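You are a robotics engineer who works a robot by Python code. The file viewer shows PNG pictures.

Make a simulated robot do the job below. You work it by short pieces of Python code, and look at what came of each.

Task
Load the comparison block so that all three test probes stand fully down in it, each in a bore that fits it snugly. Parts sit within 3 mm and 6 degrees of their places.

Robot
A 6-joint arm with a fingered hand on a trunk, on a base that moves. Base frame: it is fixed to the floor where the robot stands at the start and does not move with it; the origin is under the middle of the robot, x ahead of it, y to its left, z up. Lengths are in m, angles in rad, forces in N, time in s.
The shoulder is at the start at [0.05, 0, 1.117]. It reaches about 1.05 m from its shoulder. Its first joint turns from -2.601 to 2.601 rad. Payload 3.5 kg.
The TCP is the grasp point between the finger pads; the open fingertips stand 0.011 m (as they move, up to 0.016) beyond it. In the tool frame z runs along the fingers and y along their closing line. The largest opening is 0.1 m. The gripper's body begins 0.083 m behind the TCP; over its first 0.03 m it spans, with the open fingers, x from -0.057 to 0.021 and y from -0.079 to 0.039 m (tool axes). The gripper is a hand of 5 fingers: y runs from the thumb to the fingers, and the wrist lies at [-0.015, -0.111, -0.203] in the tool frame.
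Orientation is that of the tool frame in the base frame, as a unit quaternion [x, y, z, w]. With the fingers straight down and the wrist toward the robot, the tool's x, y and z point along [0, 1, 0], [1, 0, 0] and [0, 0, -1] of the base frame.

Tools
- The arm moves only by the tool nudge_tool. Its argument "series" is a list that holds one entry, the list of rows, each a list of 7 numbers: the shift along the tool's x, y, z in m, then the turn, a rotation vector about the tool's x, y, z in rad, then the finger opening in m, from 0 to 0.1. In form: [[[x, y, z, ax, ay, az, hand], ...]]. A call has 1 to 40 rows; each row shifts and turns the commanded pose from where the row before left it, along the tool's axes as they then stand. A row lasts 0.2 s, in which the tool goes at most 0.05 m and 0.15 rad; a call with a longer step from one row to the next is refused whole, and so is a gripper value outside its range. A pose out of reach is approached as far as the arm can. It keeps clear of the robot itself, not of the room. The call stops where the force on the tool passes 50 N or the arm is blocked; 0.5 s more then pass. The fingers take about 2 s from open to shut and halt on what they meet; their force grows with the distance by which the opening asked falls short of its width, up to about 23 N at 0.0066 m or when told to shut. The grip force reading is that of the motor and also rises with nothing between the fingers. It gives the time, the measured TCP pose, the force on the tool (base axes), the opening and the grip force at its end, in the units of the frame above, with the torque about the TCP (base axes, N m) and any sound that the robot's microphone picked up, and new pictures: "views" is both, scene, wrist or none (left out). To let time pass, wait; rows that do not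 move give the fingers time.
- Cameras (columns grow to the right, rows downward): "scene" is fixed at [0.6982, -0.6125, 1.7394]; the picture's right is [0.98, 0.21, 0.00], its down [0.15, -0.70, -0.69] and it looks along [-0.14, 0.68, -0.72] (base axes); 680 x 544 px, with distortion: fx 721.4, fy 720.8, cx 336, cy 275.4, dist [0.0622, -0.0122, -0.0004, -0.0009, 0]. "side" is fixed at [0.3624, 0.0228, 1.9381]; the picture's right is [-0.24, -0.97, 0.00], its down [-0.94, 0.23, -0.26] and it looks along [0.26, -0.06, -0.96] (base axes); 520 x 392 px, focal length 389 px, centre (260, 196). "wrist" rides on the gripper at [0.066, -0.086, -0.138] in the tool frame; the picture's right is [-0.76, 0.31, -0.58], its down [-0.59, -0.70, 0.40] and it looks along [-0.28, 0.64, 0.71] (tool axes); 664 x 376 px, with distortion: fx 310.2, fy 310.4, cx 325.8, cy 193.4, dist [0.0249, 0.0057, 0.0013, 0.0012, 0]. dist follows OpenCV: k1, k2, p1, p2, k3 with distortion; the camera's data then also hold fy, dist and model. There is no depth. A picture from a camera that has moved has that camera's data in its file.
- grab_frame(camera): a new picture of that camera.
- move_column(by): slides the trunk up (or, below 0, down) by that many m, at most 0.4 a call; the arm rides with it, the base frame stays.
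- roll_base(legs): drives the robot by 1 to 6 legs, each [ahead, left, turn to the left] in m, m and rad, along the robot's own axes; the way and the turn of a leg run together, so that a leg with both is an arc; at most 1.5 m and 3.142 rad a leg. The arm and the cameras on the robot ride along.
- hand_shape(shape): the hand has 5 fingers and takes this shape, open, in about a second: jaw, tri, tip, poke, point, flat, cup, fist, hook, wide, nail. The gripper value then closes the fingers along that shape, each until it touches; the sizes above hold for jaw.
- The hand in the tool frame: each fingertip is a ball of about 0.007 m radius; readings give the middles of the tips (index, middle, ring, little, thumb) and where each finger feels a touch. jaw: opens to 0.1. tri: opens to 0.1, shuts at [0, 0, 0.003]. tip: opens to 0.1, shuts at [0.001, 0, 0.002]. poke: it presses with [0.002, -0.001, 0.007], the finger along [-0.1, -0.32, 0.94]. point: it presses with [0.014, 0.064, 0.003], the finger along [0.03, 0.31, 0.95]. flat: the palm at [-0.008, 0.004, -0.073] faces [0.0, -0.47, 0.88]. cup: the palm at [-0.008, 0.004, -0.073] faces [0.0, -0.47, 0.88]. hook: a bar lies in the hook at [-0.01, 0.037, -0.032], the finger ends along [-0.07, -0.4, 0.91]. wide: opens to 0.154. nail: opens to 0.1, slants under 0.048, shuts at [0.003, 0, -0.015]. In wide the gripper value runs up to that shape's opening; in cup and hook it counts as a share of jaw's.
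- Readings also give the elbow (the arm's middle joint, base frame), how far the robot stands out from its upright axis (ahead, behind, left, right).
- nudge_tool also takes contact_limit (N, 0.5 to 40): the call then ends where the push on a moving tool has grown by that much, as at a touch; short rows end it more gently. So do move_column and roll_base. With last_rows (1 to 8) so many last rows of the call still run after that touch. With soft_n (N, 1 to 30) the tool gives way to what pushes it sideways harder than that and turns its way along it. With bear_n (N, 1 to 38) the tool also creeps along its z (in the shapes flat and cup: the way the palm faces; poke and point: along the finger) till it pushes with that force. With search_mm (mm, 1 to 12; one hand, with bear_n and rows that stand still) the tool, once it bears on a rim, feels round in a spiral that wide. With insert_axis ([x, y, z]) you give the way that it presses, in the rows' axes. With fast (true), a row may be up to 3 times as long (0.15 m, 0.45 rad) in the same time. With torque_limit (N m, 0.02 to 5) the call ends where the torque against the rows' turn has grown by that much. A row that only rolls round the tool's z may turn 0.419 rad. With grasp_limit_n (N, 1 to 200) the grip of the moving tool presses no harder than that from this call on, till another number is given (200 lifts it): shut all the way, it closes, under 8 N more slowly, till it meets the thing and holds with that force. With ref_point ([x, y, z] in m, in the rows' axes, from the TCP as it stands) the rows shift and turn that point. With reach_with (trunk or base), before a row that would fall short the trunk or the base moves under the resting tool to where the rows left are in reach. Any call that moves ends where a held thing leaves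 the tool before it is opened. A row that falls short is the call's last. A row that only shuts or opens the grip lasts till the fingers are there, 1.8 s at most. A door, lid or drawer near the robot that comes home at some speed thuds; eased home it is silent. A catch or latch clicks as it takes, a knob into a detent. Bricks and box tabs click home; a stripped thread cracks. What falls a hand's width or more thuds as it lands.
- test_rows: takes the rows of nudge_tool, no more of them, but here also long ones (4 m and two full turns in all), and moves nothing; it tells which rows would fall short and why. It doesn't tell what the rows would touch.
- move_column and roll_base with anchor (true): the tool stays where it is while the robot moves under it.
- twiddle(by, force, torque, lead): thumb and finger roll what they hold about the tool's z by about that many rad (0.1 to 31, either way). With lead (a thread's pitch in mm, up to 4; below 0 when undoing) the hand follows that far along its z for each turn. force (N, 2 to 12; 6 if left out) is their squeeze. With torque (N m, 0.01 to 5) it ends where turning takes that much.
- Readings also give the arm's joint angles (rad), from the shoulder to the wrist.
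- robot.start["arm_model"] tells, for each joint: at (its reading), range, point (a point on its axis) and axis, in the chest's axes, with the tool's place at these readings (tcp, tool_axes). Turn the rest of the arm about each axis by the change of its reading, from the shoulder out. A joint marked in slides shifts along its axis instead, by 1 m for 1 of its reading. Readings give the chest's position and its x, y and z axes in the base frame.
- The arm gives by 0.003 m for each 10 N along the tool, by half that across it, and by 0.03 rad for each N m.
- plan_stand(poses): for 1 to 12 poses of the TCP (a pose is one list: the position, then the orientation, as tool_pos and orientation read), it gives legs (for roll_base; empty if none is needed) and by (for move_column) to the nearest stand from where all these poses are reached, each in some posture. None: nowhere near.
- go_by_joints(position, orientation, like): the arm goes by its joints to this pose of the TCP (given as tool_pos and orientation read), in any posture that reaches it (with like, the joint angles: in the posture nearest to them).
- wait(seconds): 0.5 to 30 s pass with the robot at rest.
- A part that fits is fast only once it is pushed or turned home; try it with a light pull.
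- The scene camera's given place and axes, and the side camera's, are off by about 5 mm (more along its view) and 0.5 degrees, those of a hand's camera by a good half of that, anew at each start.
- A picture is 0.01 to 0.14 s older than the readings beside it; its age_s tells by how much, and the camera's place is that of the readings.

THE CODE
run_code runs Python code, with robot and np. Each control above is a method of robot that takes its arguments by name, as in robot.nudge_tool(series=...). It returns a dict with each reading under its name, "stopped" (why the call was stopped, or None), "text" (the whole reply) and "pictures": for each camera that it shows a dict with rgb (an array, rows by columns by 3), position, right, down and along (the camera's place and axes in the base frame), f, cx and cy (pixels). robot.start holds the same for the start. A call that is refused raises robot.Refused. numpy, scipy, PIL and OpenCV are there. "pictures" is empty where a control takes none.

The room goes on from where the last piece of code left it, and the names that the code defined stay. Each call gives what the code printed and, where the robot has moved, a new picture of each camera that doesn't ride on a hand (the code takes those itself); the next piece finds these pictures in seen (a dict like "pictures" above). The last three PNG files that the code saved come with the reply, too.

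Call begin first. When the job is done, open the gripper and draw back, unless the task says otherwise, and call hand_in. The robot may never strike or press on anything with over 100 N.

Request:
begin()

```text
The code runs in /workdir/runs/start0.
clock: 0.0
tool_pos: [0.6062, -0.4624, 1.1731]
orientation: [0.707, 0.707, 0.001, 0.0]
ft_force: [0.2, 0.4, -0.1]
torque: [-0.04, 0.01, -0.02]
gripper_width: 0.0999
finger_force: 0.1
shape: jaw
fingertips: [[0.0056, 0.0556, -0.0006], [-0.011, 0.0568, 0.0047], [-0.0276, 0.0568, -0.0001], [-0.0425, 0.0528, -0.0211], [-0.0003, -0.0582, 0.003]]
joint angles: [0.819, 1.953, 0.0, 0.222, 0.457, -1.487, -0.747]
elbow: [0.4334, -0.4102, 1.3421]
trunk travel left (down, up): [-0.612, 0.098]
robot x, y, heading: [0.0004, 0.0016, -0.0]
stands out: [0.678, 0.31, 0.31, 0.529]
chest position: [0.0, -0.0006, 1.1168]
chest axes: [[1.0, 0.0, -0.0005], [0.0, 1.0, 0.0005], [0.0005, -0.0005, 1.0]]
at 0 s; pictures: scene, side
```

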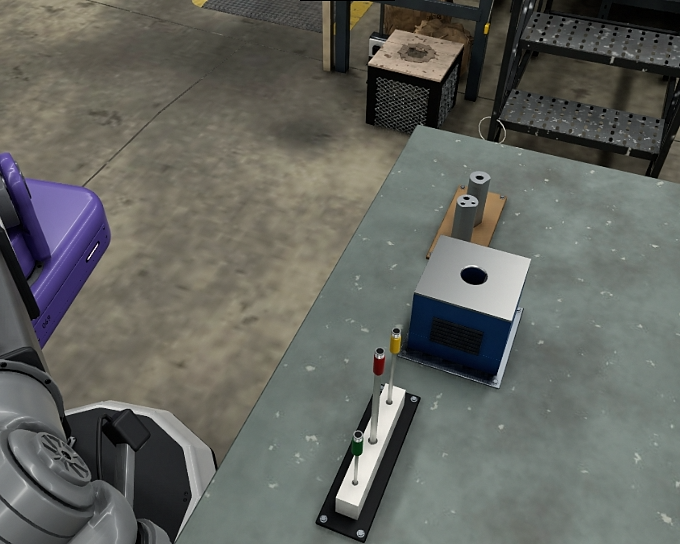

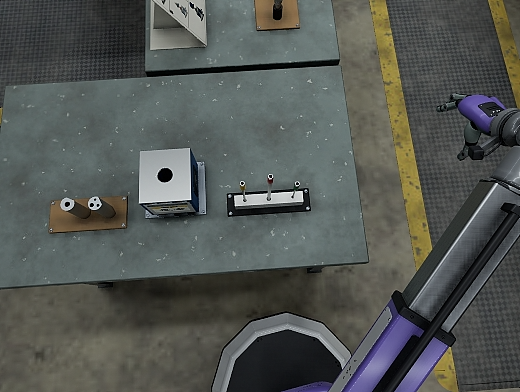

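```python
from PIL import Image
import cv2
s=robot.start
for k,v in s.items():
    if k!='pictures': print(k,':',v)
for n,p in s['pictures'].items():
    print(n,{k:v for k,v in p.items() if k!='rgb'})
def save(img,name,box=None,sc=1):
    im=Image.fromarray(np.asarray(img).astype(np.uint8))
    if box: im=im.crop(box)
    if sc!=1: im=im.resize((int(im.width*sc),int(im.height*sc)),Image.BICUBIC)
    im.save(name)
save(s['pictures']['scene']['rgb'],'a.png',(380,150,560,400),4)
save(s['pictures']['scene']['rgb'],'b.png',(290,310,450,544),4)
save(s['pictures']['side']['rgb'],'c.png',(40,130,330,250),4)
```

```text
stopped : None
text : clock: 0.0
tool_pos: [0.6062, -0.4624, 1.1731]
orientation: [0.707, 0.707, 0.001, 0.0]
ft_force: [0.2, 0.4, -0.1]
torque: [-0.04, 0.01, -0.02]
gripper_width: 0.0999
finger_force: 0.1
shape: jaw
fingertips: [[0.0056, 0.0556, -0.0006], [-0.011, 0.0568, 0.0047], [-0.0276, 0.0568, -0.0001], [-0.0425, 0.0528, -0.0211], [-0.0003, -0.0582, 0.003]]
joint angles: [0.819, 1.953, 0.0, 0.222, 0.457, -1.487, -0.747]
elbow: [0.4334, -0.4102, 1.3421]
trunk travel left (down, up): [-0.612, 0.098]
robot x, y, heading: [0.0004, 0.0016, -0.0]
stands out: [0.678, 0.31, 0.31, 0.529]
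chest position: [0.0, -0.0006, 1.1168]
chest axes: [[1.0, 0.0, -0.0005], [0.0, 1.0, 0.0005], [0.0005, -0.0005, 1.0]]
clock : 0.0
tool_pos : [0.6062, -0.4624, 1.1731]
orientation : [0.707, 0.707, 0.001, 0.0]
ft_force : [0.2, 0.4, -0.1]
torque : [-0.04, 0.01, -0.02]
gripper_width : 0.0999
finger_force : 0.1
shape : jaw
fingertips : [[0.0056, 0.0556, -0.0006], [-0.011, 0.0568, 0.0047], [-0.0276, 0.0568, -0.0001], [-0.0425, 0.0528, -0.0211], [-0.0003, -0.0582, 0.003]]
joint angles : [0.819, 1.953, 0.0, 0.222, 0.457, -1.487, -0.747]
elbow : [0.4334, -0.4102, 1.3421]
trunk travel left (down, up) : [-0.612, 0.098]
robot x, y, heading : [0.0004, 0.0016, -0.0]
stands out : [0.678, 0.31, 0.31, 0.529]
chest position : [0.0, -0.0006, 1.1168]
chest axes : [[1.0, 0.0, -0.0005], [0.0, 1.0, 0.0005], [0.0005, -0.0005, 1.0]]
arm_model : {'at': [0.81873, 1.95267, 0.0, 0.22218, 0.45693, -1.48685, -0.74787], 'range': [[-2.56563, 2.56563], [0.66323, 2.40855], [0.0, 0.0], [0.0, 0.33161], [-2.86234, 2.86234], [-2.00713, 2.00713], [-3.00197, 3.00197]], 'point': [[0.0495, 0.0005, -0.1297], [0.0494, 0.0005, 0.0003], [0.2775, -0.2434, 0.1347], [0.431, -0.4075, 0.2251], [0.431, -0.4075, 0.2251], [0.4944, -0.4752, 0.2625], [0.5335, -0.4752, 0.2106]], 'axis': [[0.0005, -0.0005, -1.0], [-0.7303, -0.6831, -0.0001], [0.0, 0.0, 0.0], [0.6337, -0.6775, 0.3733], [0.6337, -0.6775, 0.3733], [-0.5429, -0.7333, -0.4093], [0.6023, -0.0003, -0.7983]], 'slides': [False, False, False, True, False, False, False], 'tcp': [0.6057, -0.4603, 0.0596], 'tool_axes': [[0.0, 1.0, -0.0004], [1.0, 0.0, 0.0006], [0.0006, -0.0004, -1.0]]}
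scene {'position': array([ 0.6982, -0.6125,  1.7394]), 'right': array([0.9784, 0.2068, 0.    ]), 'down': array([ 0.149 , -0.7047, -0.6937]), 'along': array([-0.1435,  0.6787, -0.7203]), 'f': 721.4, 'cx': 336.0, 'cy': 275.4, 'fy': 720.8, 'dist': array([ 0.0622, -0.0122, -0.0004, -0.0009,  0.    ]), 'model': 'radial', 'age_s': 0.064}
wrist {'position': array([ 0.5208, -0.3941,  1.3134]), 'right': array([ 0.3075, -0.757 ,  0.5766]), 'down': array([-0.7028, -0.5892, -0.3986]), 'along': array([ 0.6414, -0.2827, -0.7132]), 'f': 310.2, 'cx': 325.8, 'cy': 193.4, 'fy': 310.4, 'dist': array([0.0249, 0.0057, 0.0013, 0.0012, 0.    ]), 'model': 'radial', 'age_s': 0.022}
side {'position': array([0.3624, 0.0228, 1.9381]), 'right': array([-0.24  , -0.9708,  0.    ]), 'down': array([-0.9362,  0.2315, -0.2645]), 'along': array([ 0.2568, -0.0635, -0.9644]), 'f': 389.4, 'cx': 260.0, 'cy': 196.0, 'age_s': 0.105}
at 0 s; pictures: a.png, b.png, c.png
```

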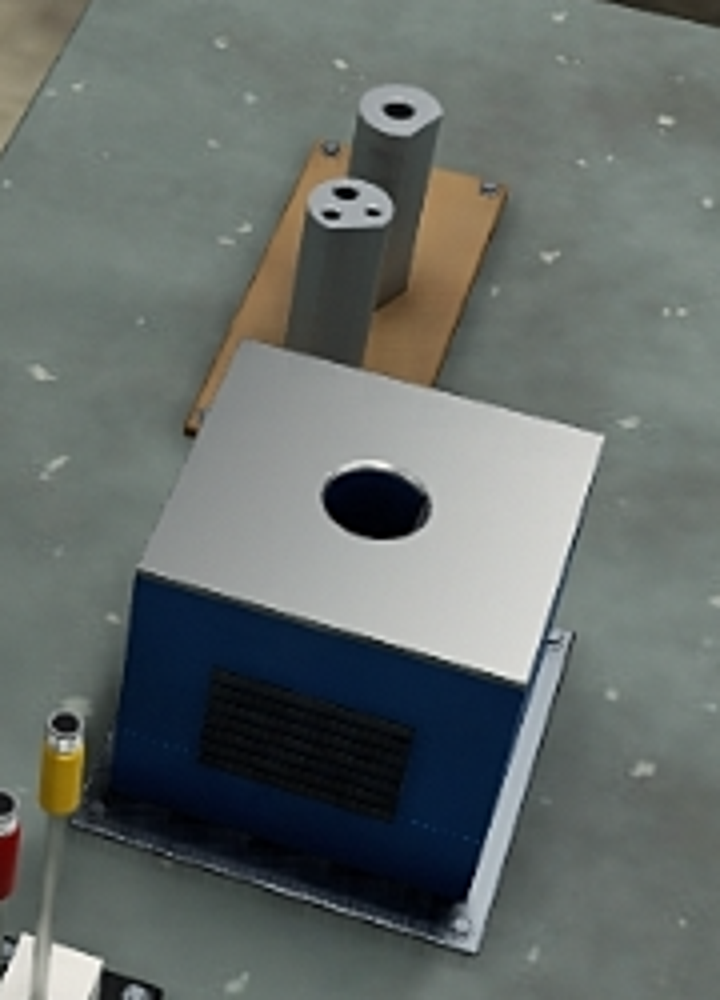

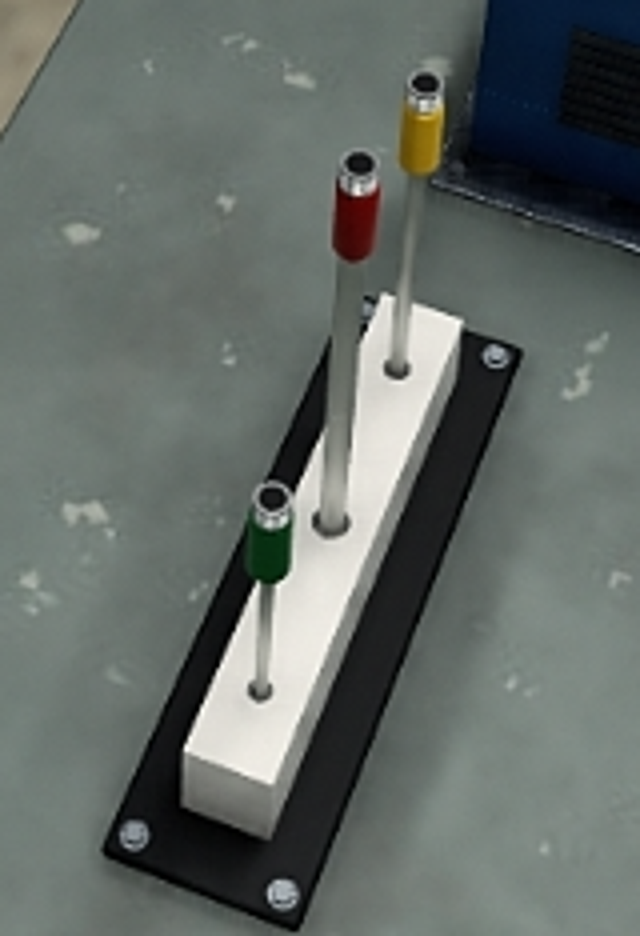

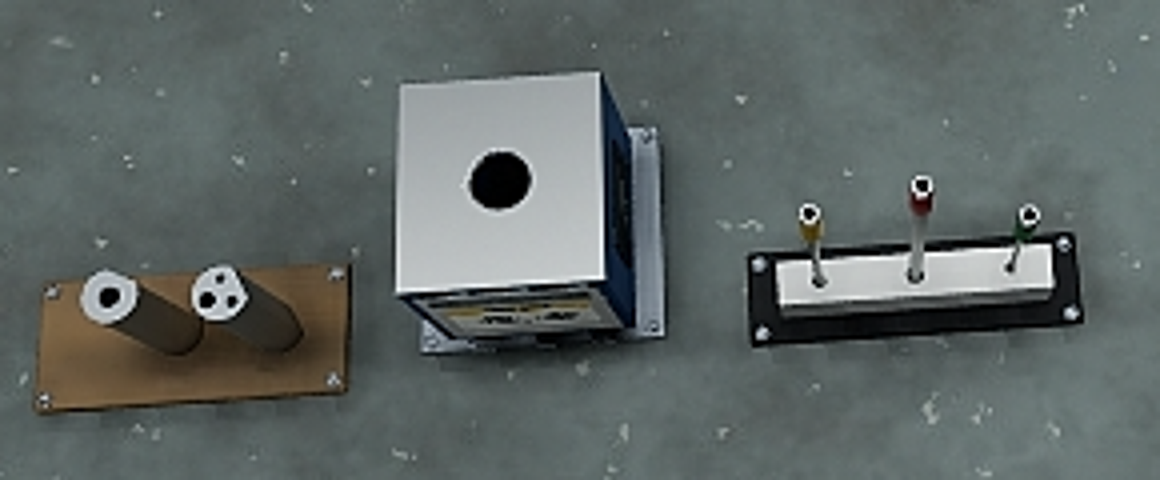

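```python
from scipy.spatial.transform import Rotation as Rot
np.set_printoptions(precision=4,suppress=True,linewidth=150)
def KD(c):
    K=np.array([[c['f'],0,c['cx']],[0,c.get('fy',c['f']),c['cy']],[0,0,1.]])
    D=np.array(c.get('dist',np.zeros(5)),float)
    return K,D
def camR(c):
    R=np.array([c['right'],c['down'],c['along']],float).T
    u,_,vt=np.linalg.svd(R); return u@vt
def ray(c,uv):
    K,D=KD(c)
    p=cv2.undistortPoints(np.array([[uv]],float),K,D)[0,0]
    d=camR(c)@np.array([p[0],p[1],1]); return np.array(c['position'],float),d/np.linalg.norm(d)
def proj(c,P):
    K,D=KD(c); P=np.atleast_2d(P).astype(float)
    Q=(P-np.array(c['position']))@camR(c)
    uv,_=cv2.projectPoints(Q,np.zeros(3),np.zeros(3),K,D)
    return uv[:,0,:]
def tri(obs):
    A=np.zeros((3,3));b=np.zeros(3)
    for c,uv in obs:
        o,d=ray(c,uv);M=np.eye(3)-np.outer(d,d);A+=M;b+=M@o
    P=np.linalg.solve(A,b)
    return P,[np.round(proj(c,P)[0]-uv,1) for c,uv in obs]
def onz(c,uv,z):
    o,d=ray(c,uv);return o+d*(z-o[2])/d[2]
sc=s['pictures']['scene'];sd=s['pictures']['side']
def A(x,y):return (380+x/4-0.5,150+y/4-0.5)
def B(x,y):return (290+x/4-0.5,310+y/4-0.5)
def C(x,y):return (40+x/4-0.5,130+y/4-0.5)
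pts={'well':(A(377,500),C(500,180)),'ins1':(A(399,110),C(109,296)),'ins3':(A(350,203),C(219,293)),
'c1':(A(138,570),C(604,279)),'c2':(A(527,684),C(600,72)),'c3':(A(604,436),C(401,85)),'c4':(A(243,340),C(396,292)),
'yel':(B(425,83),C(810,214)),'red':(B(358,163),C(922,185)),'grn':(B(272,497),C(1029,215)),
'yelh':(B(397,370),C(819,281)),'redh':(B(331,524),C(915,275)),'grnh':(B(260,691),C(1010,268)),
'plate':(B(283,893),C(1064,243)),'plate2':(B(133,835),C(1072,314)),'board':(A(488,188),C(53,291)),'board2':(A(331,148),C(44,401))}
for k,(a,b) in pts.items(): print(k,*tri([(sc,a),(sd,b)]))
save(s['pictures']['wrist']['rgb'],'a.png')
```

```text
well [0.748  0.1928 0.9353] [array([ 1.4, -0.5]), array([0.5, 0.7])]
ins1 [0.7397 0.47   0.91  ] [array([ 1.1, -0.5]), array([0.5, 0.7])]
ins3 [0.7232 0.3963 0.9125] [array([ 1. , -0.5]), array([0.4, 0.6])]
c1 [0.6629 0.1377 0.9346] [array([ 1.6, -0.6]), array([0.6, 0.8])]
c2 [0.809  0.1118 0.9339] [array([ 1.7, -0.7]), array([0.5, 0.8])]
c3 [0.8325 0.2469 0.935 ] [array([ 1.3, -0.6]), array([0.5, 0.7])]
c4 [0.6875 0.2738 0.9346] [array([ 1.3, -0.5]), array([0.5, 0.7])]
yel [ 0.6516 -0.0036  1.008 ] [array([ 1.5, -0.5]), array([0.5, 0.7])]
red [ 0.6398 -0.0722  1.0487] [array([ 2.2, -0.7]), array([0.7, 0.9])]
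grn [ 0.6283 -0.1431  0.9697] [array([ 2. , -0.6]), array([0.6, 0.8])]
yelh [ 0.6516 -0.0032  0.8422] [array([ 1.8, -0.6]), array([0.6, 0.7])]
redh [ 0.639  -0.0721  0.8428] [array([ 1.9, -0.6]), array([0.6, 0.8])]
grnh [ 0.6269 -0.1405  0.8444] [array([ 2.2, -0.7]), array([0.7, 0.8])]
plate [ 0.6451 -0.1907  0.8077] [array([ 2.2, -0.7]), array([0.7, 0.8])]
plate2 [ 0.5913 -0.1815  0.8069] [array([ 1.7, -0.5]), array([0.5, 0.6])]
board [0.7934 0.5576 0.8016] [array([ 1.2, -0.5]), array([0.5, 0.7])]
board2 [0.7125 0.5741 0.8001] [array([ 0.5, -0.2]), array([0.2, 0.3])]
at 0 s; pictures: a.png
```

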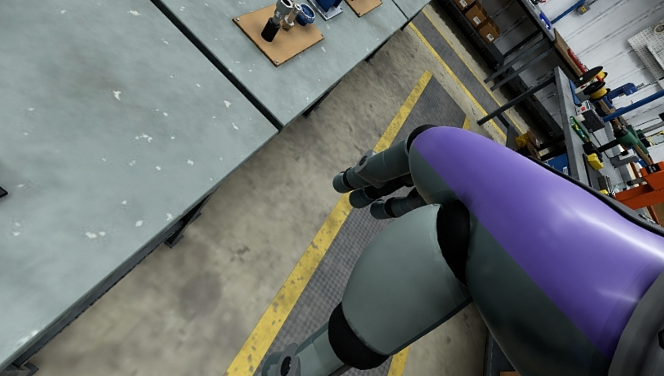

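```python
LOG=[]
last=s
R0=np.array([[0,1,0],[1,0,0],[0,0,-1.]])
def Rz(a): return Rot.from_euler('z',a).as_matrix()
def pose(r): return np.array(r['tool_pos'],float),Rot.from_quat(r['orientation']).as_matrix()
cmdP,cmdR=pose(s); cmdR=R0.copy(); grip=0.1
def rows_to(P,R,P0=None,Rs=None,g=None,step=0.04,astep=0.12):
    P0=cmdP if P0 is None else P0; Rs=cmdR if Rs is None else Rs
    g=grip if g is None else g
    P=np.array(P,float)
    rv=Rot.from_matrix(Rs.T@R).as_rotvec()
    n=max(1,int(np.ceil(np.linalg.norm(P-P0)/step-1e-9)),int(np.ceil(np.linalg.norm(rv)/astep-1e-9)))
    rows=[];Rc=Rs.copy();dR=Rot.from_rotvec(rv/n).as_matrix()
    for i in range(n):
        rows.append([float(v) for v in (Rc.T@((P-P0)/n))]+[float(v) for v in rv/n]+[float(g)]);Rc=Rc@dR
    return rows
def brief(r):
    P,R=pose(r)
    print('t',r['clock'],'P',P,'dP mm',np.round((P-cmdP)*1e3,1),'dR',np.round(Rot.from_matrix(R@cmdR.T).as_rotvec(),4),'F',r['ft_force'],'T',r['torque'],'w',r['gripper_width'],'ff',r['finger_force'],'stop',r['stopped'])
def go(P,R=None,g=None,views='none',step=0.04,astep=0.12,still=0,quiet=False,**kw):
    global cmdP,cmdR,grip,last
    R=cmdR if R is None else R
    if g is not None: grip=g
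    rows=rows_to(P,R,step=step,astep=astep)+[[0,0,0,0,0,0,float(grip)]]*still
    assert len(rows)<=40,len(rows)
    r=robot.nudge_tool(series=[rows],views=views,**kw)
    cmdP=np.array(P,float);cmdR=R.copy();last=r
    LOG.append((cmdP.copy(),cmdR.copy(),r))
    if not quiet: brief(r)
    if r['stopped']:
        print(r['text']); cmdP,_=pose(r)
    return r
def test(P,R=None):
    R=cmdR if R is None else R
    r=robot.test_rows(series=[rows_to(P,R)]); print(r['text'])
test([0.60,0.17,1.16])
r=go([0.60,0.17,1.16],views='wrist');print(r['text'])
w=r['pictures']['wrist'];print({k:v for k,v in w.items() if k!='rgb'})
save(w['rgb'],'a.png',sc=2)
```

```text
every row is in reach
fingertips at the last pose, as now bent (base frame): [[0.655, 0.177, 1.163], [0.657, 0.16, 1.159], [0.657, 0.143, 1.163], [0.653, 0.128, 1.184], [0.542, 0.171, 1.16]]
t 4.5 P [0.604  0.1718 1.1611] dP mm [4.  1.8 1.1] dR [0.0014 0.0014 0.    ] F [-0.2, -0.3, -0.2] T [0.02, 0.01, -0.03] w 0.0999 ff 0.0 stop None
clock: 4.5
tool_pos: [0.604, 0.1718, 1.1611]
orientation: [0.707, 0.707, 0.0, -0.001]
ft_force: [-0.2, -0.3, -0.2]
torque: [0.02, 0.01, -0.03]
gripper_width: 0.0999
finger_force: 0.0
shape: jaw
fingertips: [[0.0056, 0.0556, -0.0006], [-0.011, 0.0568, 0.0047], [-0.0276, 0.0568, -0.0001], [-0.0425, 0.0528, -0.0211], [-0.0003, -0.0582, 0.003]]
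joint angles: [-0.339, 2.058, 0.0, 0.051, -0.202, -1.442, 0.3]
elbow: [0.4114, 0.1236, 1.3157]
joints allow a turn about the tool's z of: [1.222, -1.222]
trunk travel left (down, up): [-0.612, 0.098]
robot x, y, heading: [0.0004, 0.0016, -0.0]
stands out: [0.675, 0.31, 0.31, 0.31]
chest position: [-0.0002, 0.0009, 1.1171]
chest axes: [[1.0, 0.0, -0.0005], [0.0, 1.0, -0.001], [0.0005, 0.001, 1.0]]
{'position': array([0.517 , 0.2395, 1.2998]), 'right': array([ 0.3076, -0.756 ,  0.5777]), 'down': array([-0.7021, -0.5902, -0.3985]), 'along': array([ 0.6422, -0.283 , -0.7123]), 'f': 310.2, 'cx': 325.8, 'cy': 193.4, 'fy': 310.4, 'dist': array([0.0249, 0.0057, 0.0013, 0.0012, 0.    ]), 'model': 'radial', 'age_s': 0.037}
at 4 s; pictures: scene, side, a.png
```

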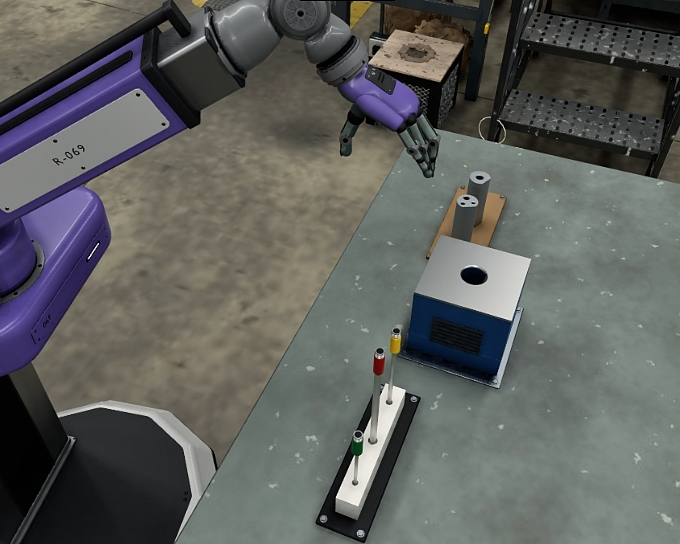

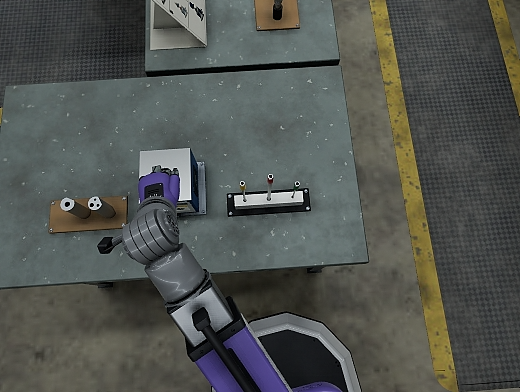

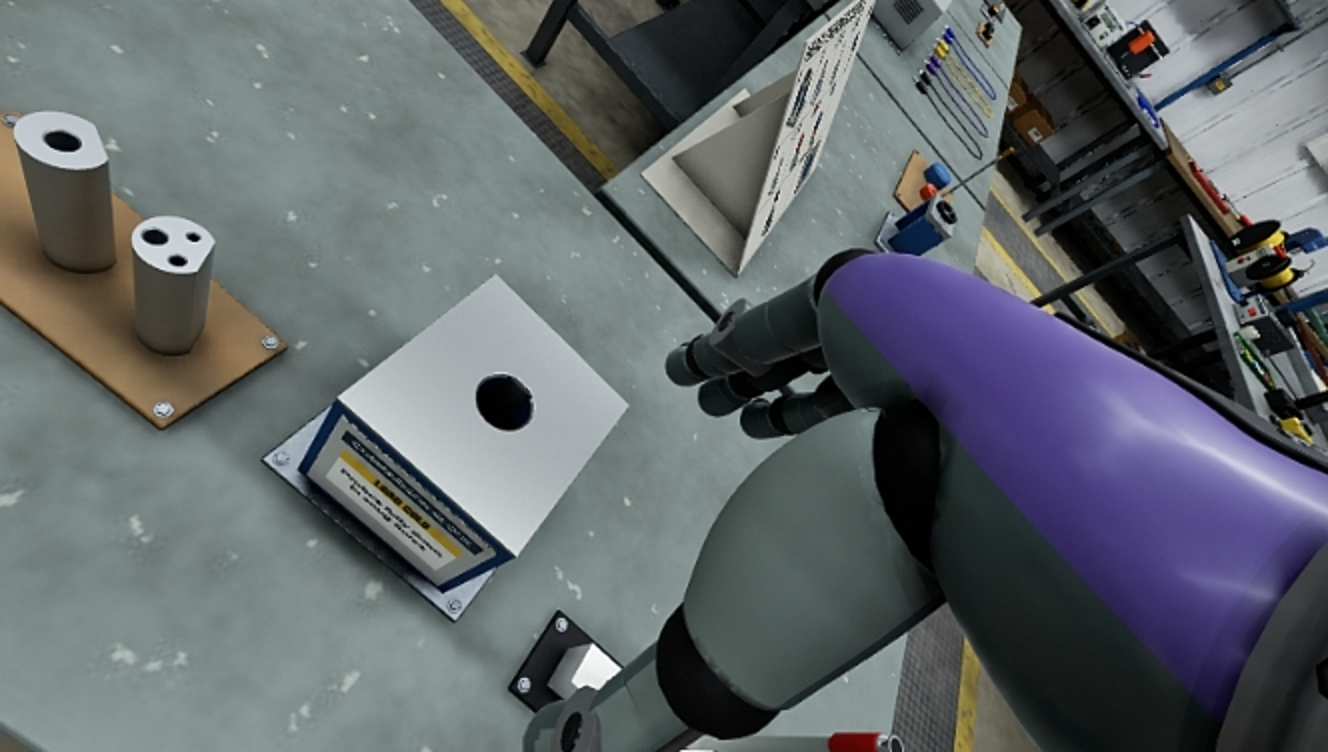

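```python
V=[]
def snap(tag=''):
    r=robot.grab_frame(camera='wrist')
    w=dict(r['pictures']['wrist']); w['cmdP']=cmdP.copy(); w['cmdR']=cmdR.copy(); w['r']={k:v for k,v in last.items() if k!='pictures'}; w['tag']=tag
    V.append(w); return w
camoff=np.array([0.066,-0.086,-0.138])
def camdiff(w): print('cam-cmd mm',np.round(1e3*(w['position']-w['cmdP']-w['cmdR']@camoff),1))
w=dict(w);w.update(cmdP=cmdP.copy(),cmdR=cmdR.copy(),r=r,tag='first');V.append(w)
go([0.61,0.19,1.02],still=2);w=snap();camdiff(w);save(w['rgb'],'a.png',sc=2)
go([0.72,0.17,1.02],still=2);w=snap();camdiff(w);save(w['rgb'],'b.png',sc=2)
go([0.70,0.35,1.0],still=2);w=snap();camdiff(w);save(w['rgb'],'c.png',sc=2)
```

```text
t 5.9 P [0.6114 0.1927 1.0228] dP mm [1.4 2.7 2.8] dR [0.0014 0.0014 0.    ] F [0.0, 0.5, -0.3] T [-0.01, -0.03, 0.01] w 0.0999 ff 0.0 stop None
cam-cmd mm [1.4 3.6 5. ]
t 7.1 P [0.7198 0.1671 1.0206] dP mm [-0.2 -2.9  0.6] dR [-0.0014  0.0042  0.    ] F [0.0, -0.6, 0.2] T [0.01, 0.02, 0.0] w 0.0999 ff 0.1 stop None
cam-cmd mm [-0.6 -0.9  2. ]
t 8.7 P [0.7013 0.3505 1.0016] dP mm [1.3 0.5 1.6] dR [-0.0028  0.0028  0.    ] F [-0.6, 0.0, 0.2] T [-0.01, -0.01, 0.01] w 0.0999 ff 0.1 stop None
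cam-cmd mm [1.2 2.2 2.9]
at 9 s; pictures: scene, side, a.png, b.png, c.png
```

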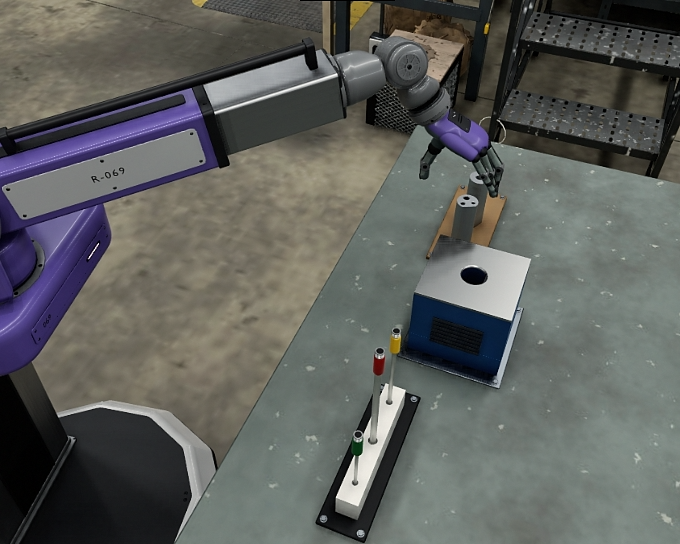

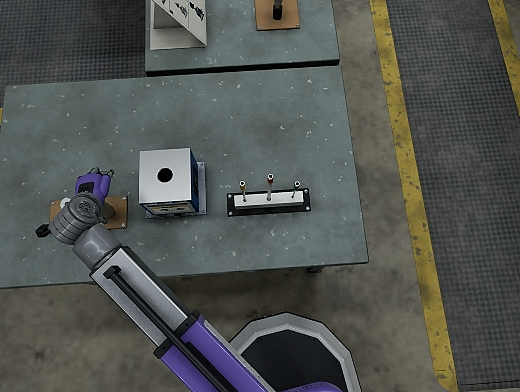

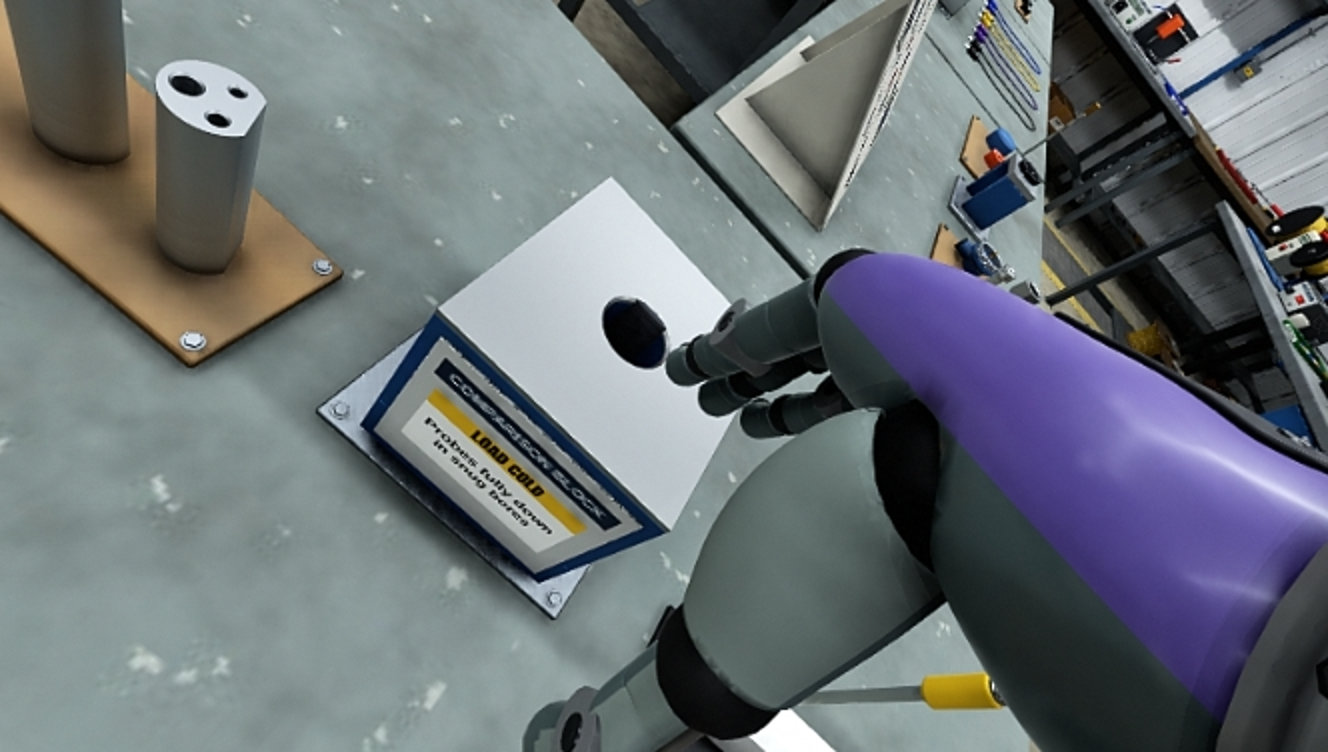

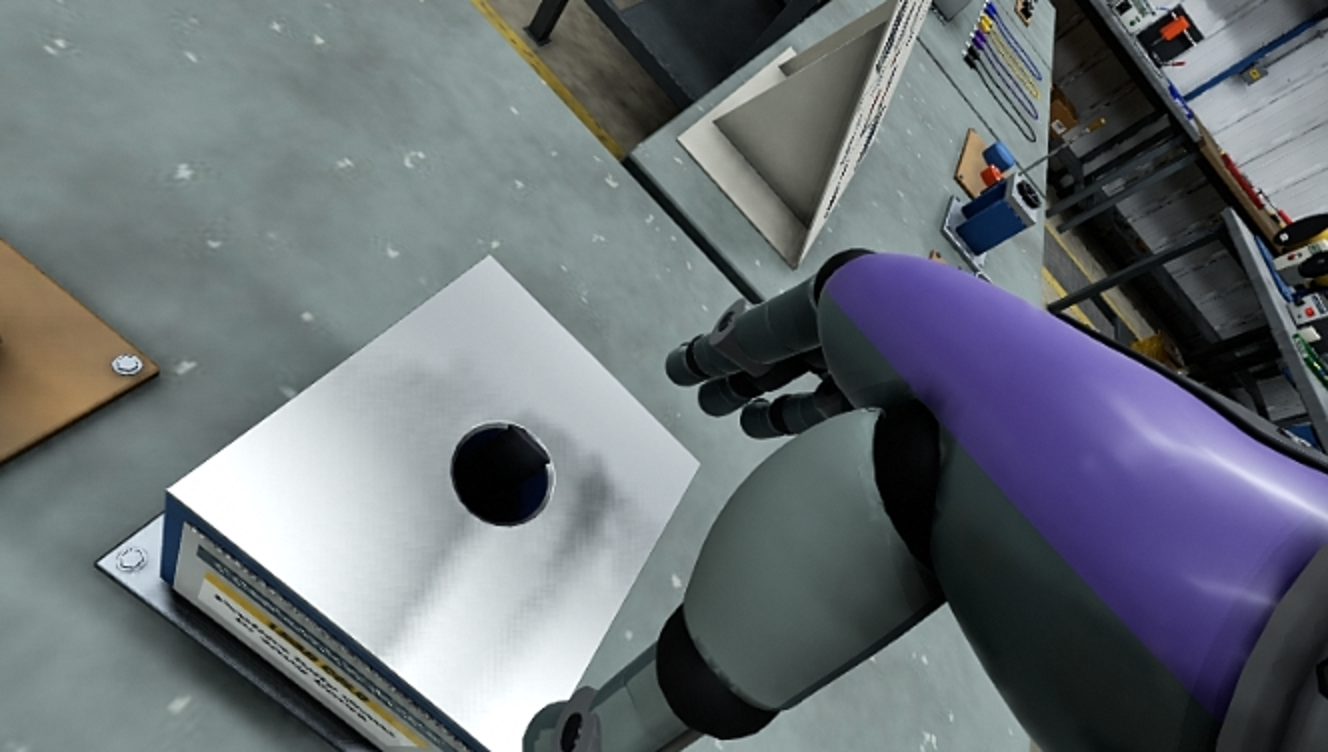

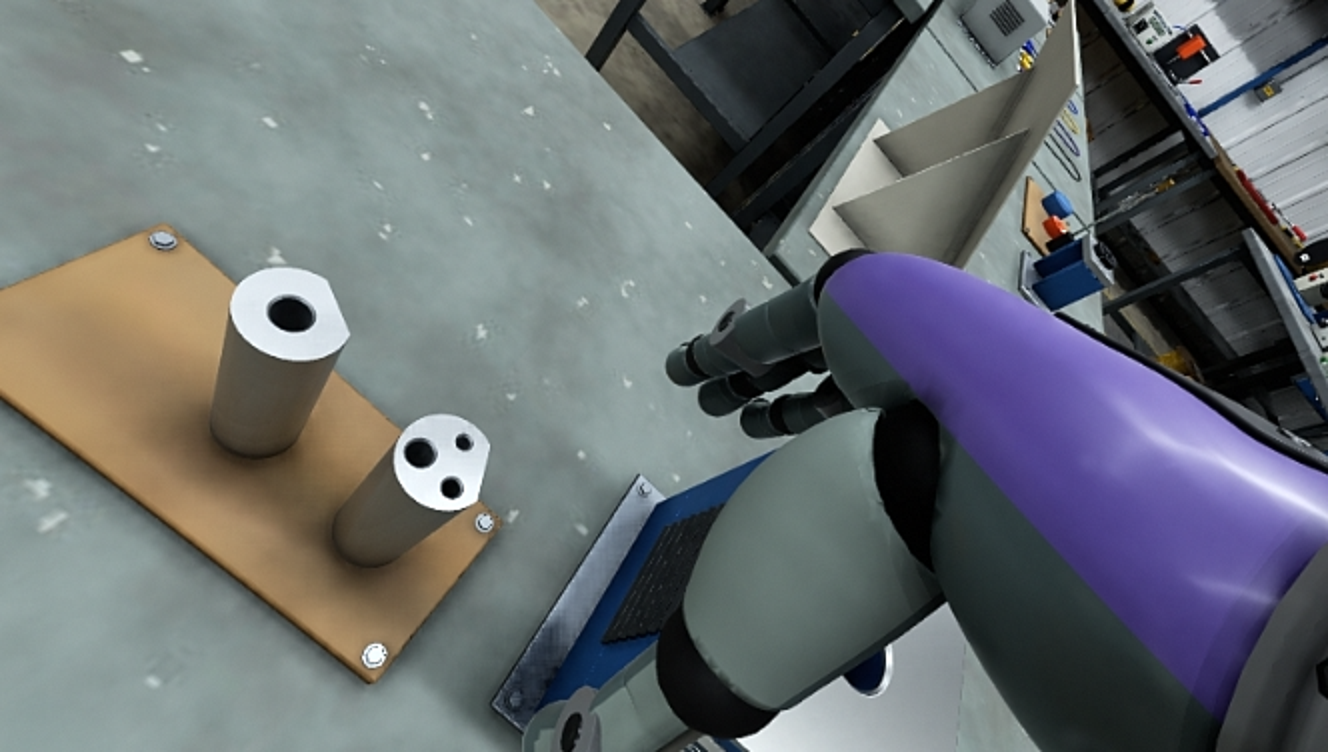

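```python
def rect(c,cx,cy,z,half=0.03,res=0.0001,grid=0.005,interp=cv2.INTER_CUBIC):
    # top view: image right = -y , image up = +x
    n=int(round(2*half/res))
    a=(np.arange(n)+0.5)*res-half
    X=cx-a[:,None]+0*a[None,:]; Y=cy-a[None,:]+0*a[:,None]
    uv=proj(c,np.stack([X.ravel(),Y.ravel(),np.full(n*n,z)],1)).reshape(n,n,2).astype(np.float32)
    im=cv2.remap(np.ascontiguousarray(c['rgb']),uv[...,0],uv[...,1],interp)
    if grid:
        im=im.copy()
        k=int(half/grid+1e-6)
        for i in range(-k,k+1):
            for j in range(-k,k+1):
                cv2.circle(im,(int(n/2+i*grid/res),int(n/2+j*grid/res)),3 if (i==0 and j==0) else 1,(255,0,0),-1)
    return im
save(np.hstack([rect(V[i],0.748,0.193,0.935) for i in (0,1,2)]),'a.png')
save(np.hstack([rect(V[i],0.723,0.396,0.912) for i in (0,1,3)]),'b.png')
save(np.hstack([rect(c,0.748,0.193,0.935) for c in (sc,sd)]+[rect(sc,0.723,0.396,0.912)]),'c.png')
```

```text
at 9 s; pictures: a.png, b.png, c.png
```

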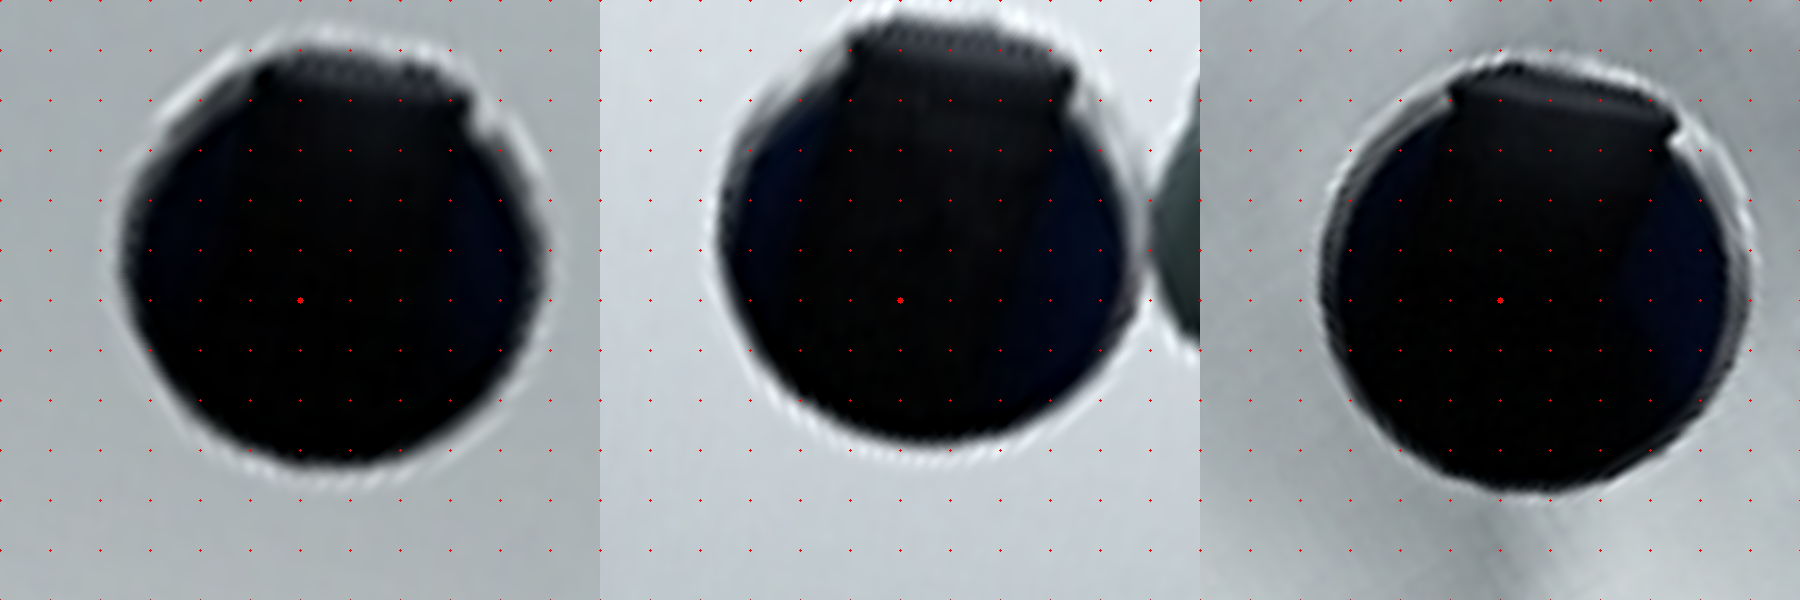

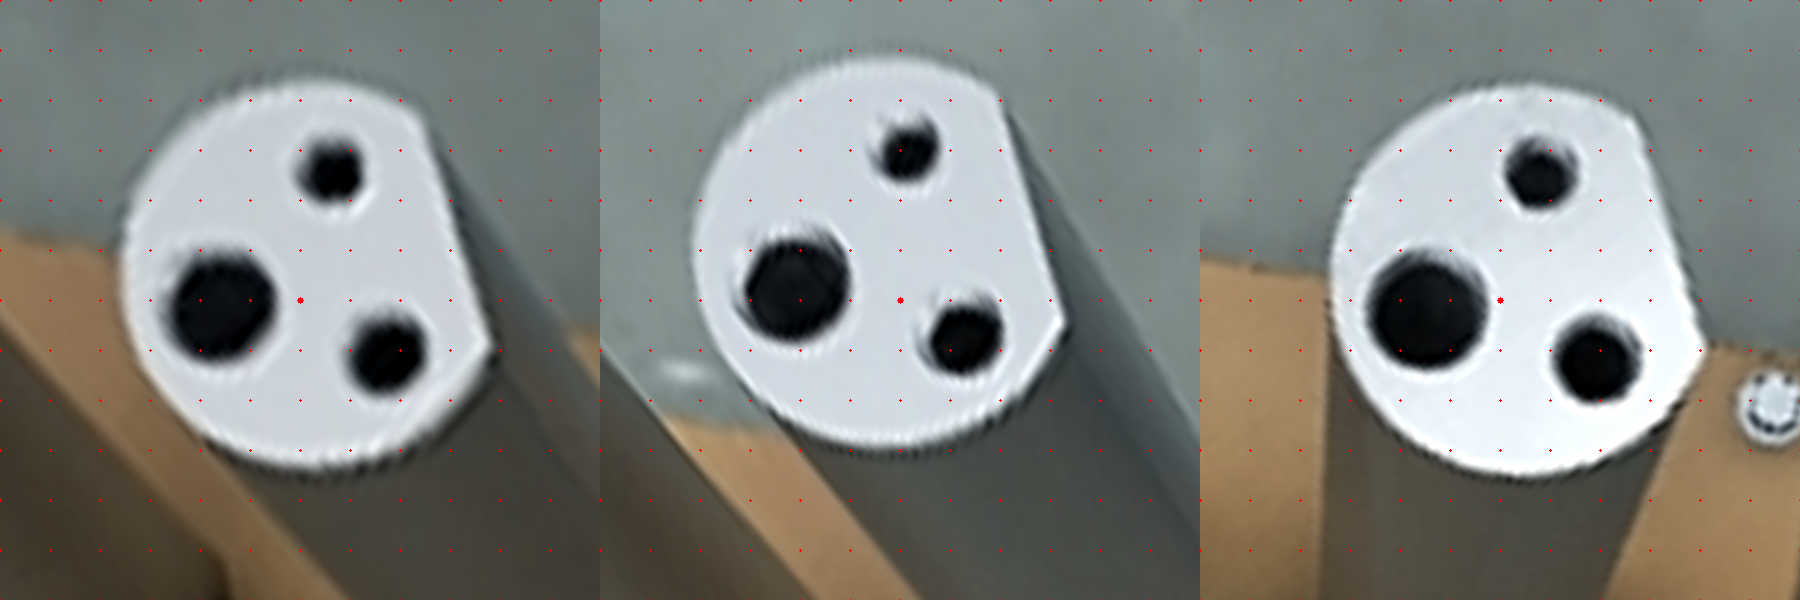

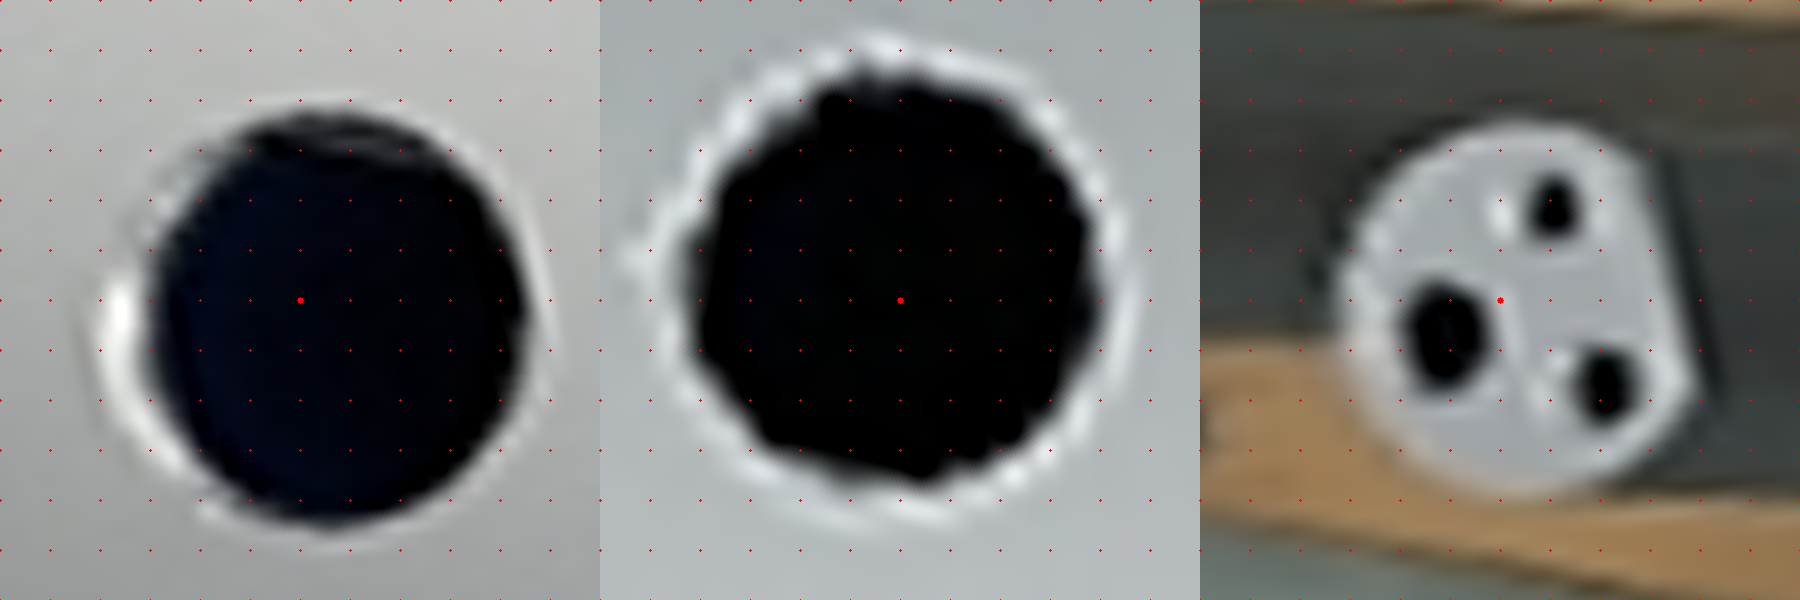

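```python
def RY(deg): return Rz(np.radians(deg))@R0
r=robot.hand_shape(shape='tri');print(r['text'])
go([0.70,0.36,1.04],RY(-30),still=2);w=snap();camdiff(w)
go([0.73,0.40,1.02],RY(25),still=2);w=snap();camdiff(w)
go([0.72,0.24,1.04],RY(55),still=2);w=snap();camdiff(w);print(last['joint angles'])
go([0.76,0.17,1.01],RY(55),still=2);w=snap();camdiff(w);print(last['joint angles'])
save(np.vstack([np.hstack([V[-4]['rgb'],V[-3]['rgb']]),np.hstack([V[-2]['rgb'],V[-1]['rgb']])]),'a.png',sc=1.4)
```

```text
clock: 9.6
tool_pos: [0.7014, 0.3502, 1.0015]
orientation: [0.707, 0.707, -0.001, 0.0]
ft_force: [-0.2, 0.9, -0.6]
torque: [-0.01, 0.0, -0.01]
gripper_width: 0.0999
finger_force: 0.0
shape: tri
fingertips: [[0.008, 0.0546, 0.0005], [-0.0097, 0.057, 0.0041], [-0.0238, -0.0162, -0.0376], [-0.0366, -0.0135, -0.0404], [-0.0003, -0.0582, 0.003]]
joint angles: [-0.552, 1.71, 0.0, 0.161, -0.351, -1.162, 0.602]
elbow: [0.5056, 0.2812, 1.1919]
trunk travel left (down, up): [-0.612, 0.098]
robot x, y, heading: [0.0004, 0.0016, -0.0]
stands out: [0.773, 0.31, 0.434, 0.31]
chest position: [-0.0, 0.0013, 1.1171]
chest axes: [[1.0, 0.0, -0.0007], [0.0, 1.0, -0.0015], [0.0007, 0.0015, 1.0]]
t 11.2 P [0.7005 0.3607 1.0414] dP mm [0.5 0.7 1.4] dR [-0.0035 -0.002   0.0028] F [0.2, 0.1, 0.2] T [0.0, 0.0, 0.0] w 0.0999 ff 0.0 stop None
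cam-cmd mm [-0.9  2.3  1.5]
t 13.3 P [0.7309 0.3997 1.0237] dP mm [ 0.9 -0.3  3.7] dR [-0.0028 -0.0006  0.0028] F [-0.4, -0.4, 0.2] T [-0.03, 0.01, -0.05] w 0.0999 ff 0.0 stop None
cam-cmd mm [-0.3  3.2  3.9]
t 14.9 P [0.7201 0.2407 1.0442] dP mm [0.1 0.7 4.2] dR [-0.0032  0.0031 -0.0004] F [0.2, -0.6, -0.8] T [-0.01, 0.05, -0.05] w 0.0999 ff 0.1 stop None
cam-cmd mm [-0.2  2.7  5.7]
[-0.223, 1.775, 0.0, 0.168, 0.433, -1.295, -0.752]
t 15.9 P [0.7606 0.1713 1.0114] dP mm [0.6 1.3 1.4] dR [-0.0001  0.0063 -0.0029] F [0.9, -0.4, 0.5] T [-0.02, -0.02, 0.0] w 0.0999 ff 0.0 stop None
cam-cmd mm [1.  2.4 1.1]
[-0.108, 1.717, 0.0, 0.19, 0.489, -1.295, -0.883]
at 16 s; pictures: scene, side, a.png
```

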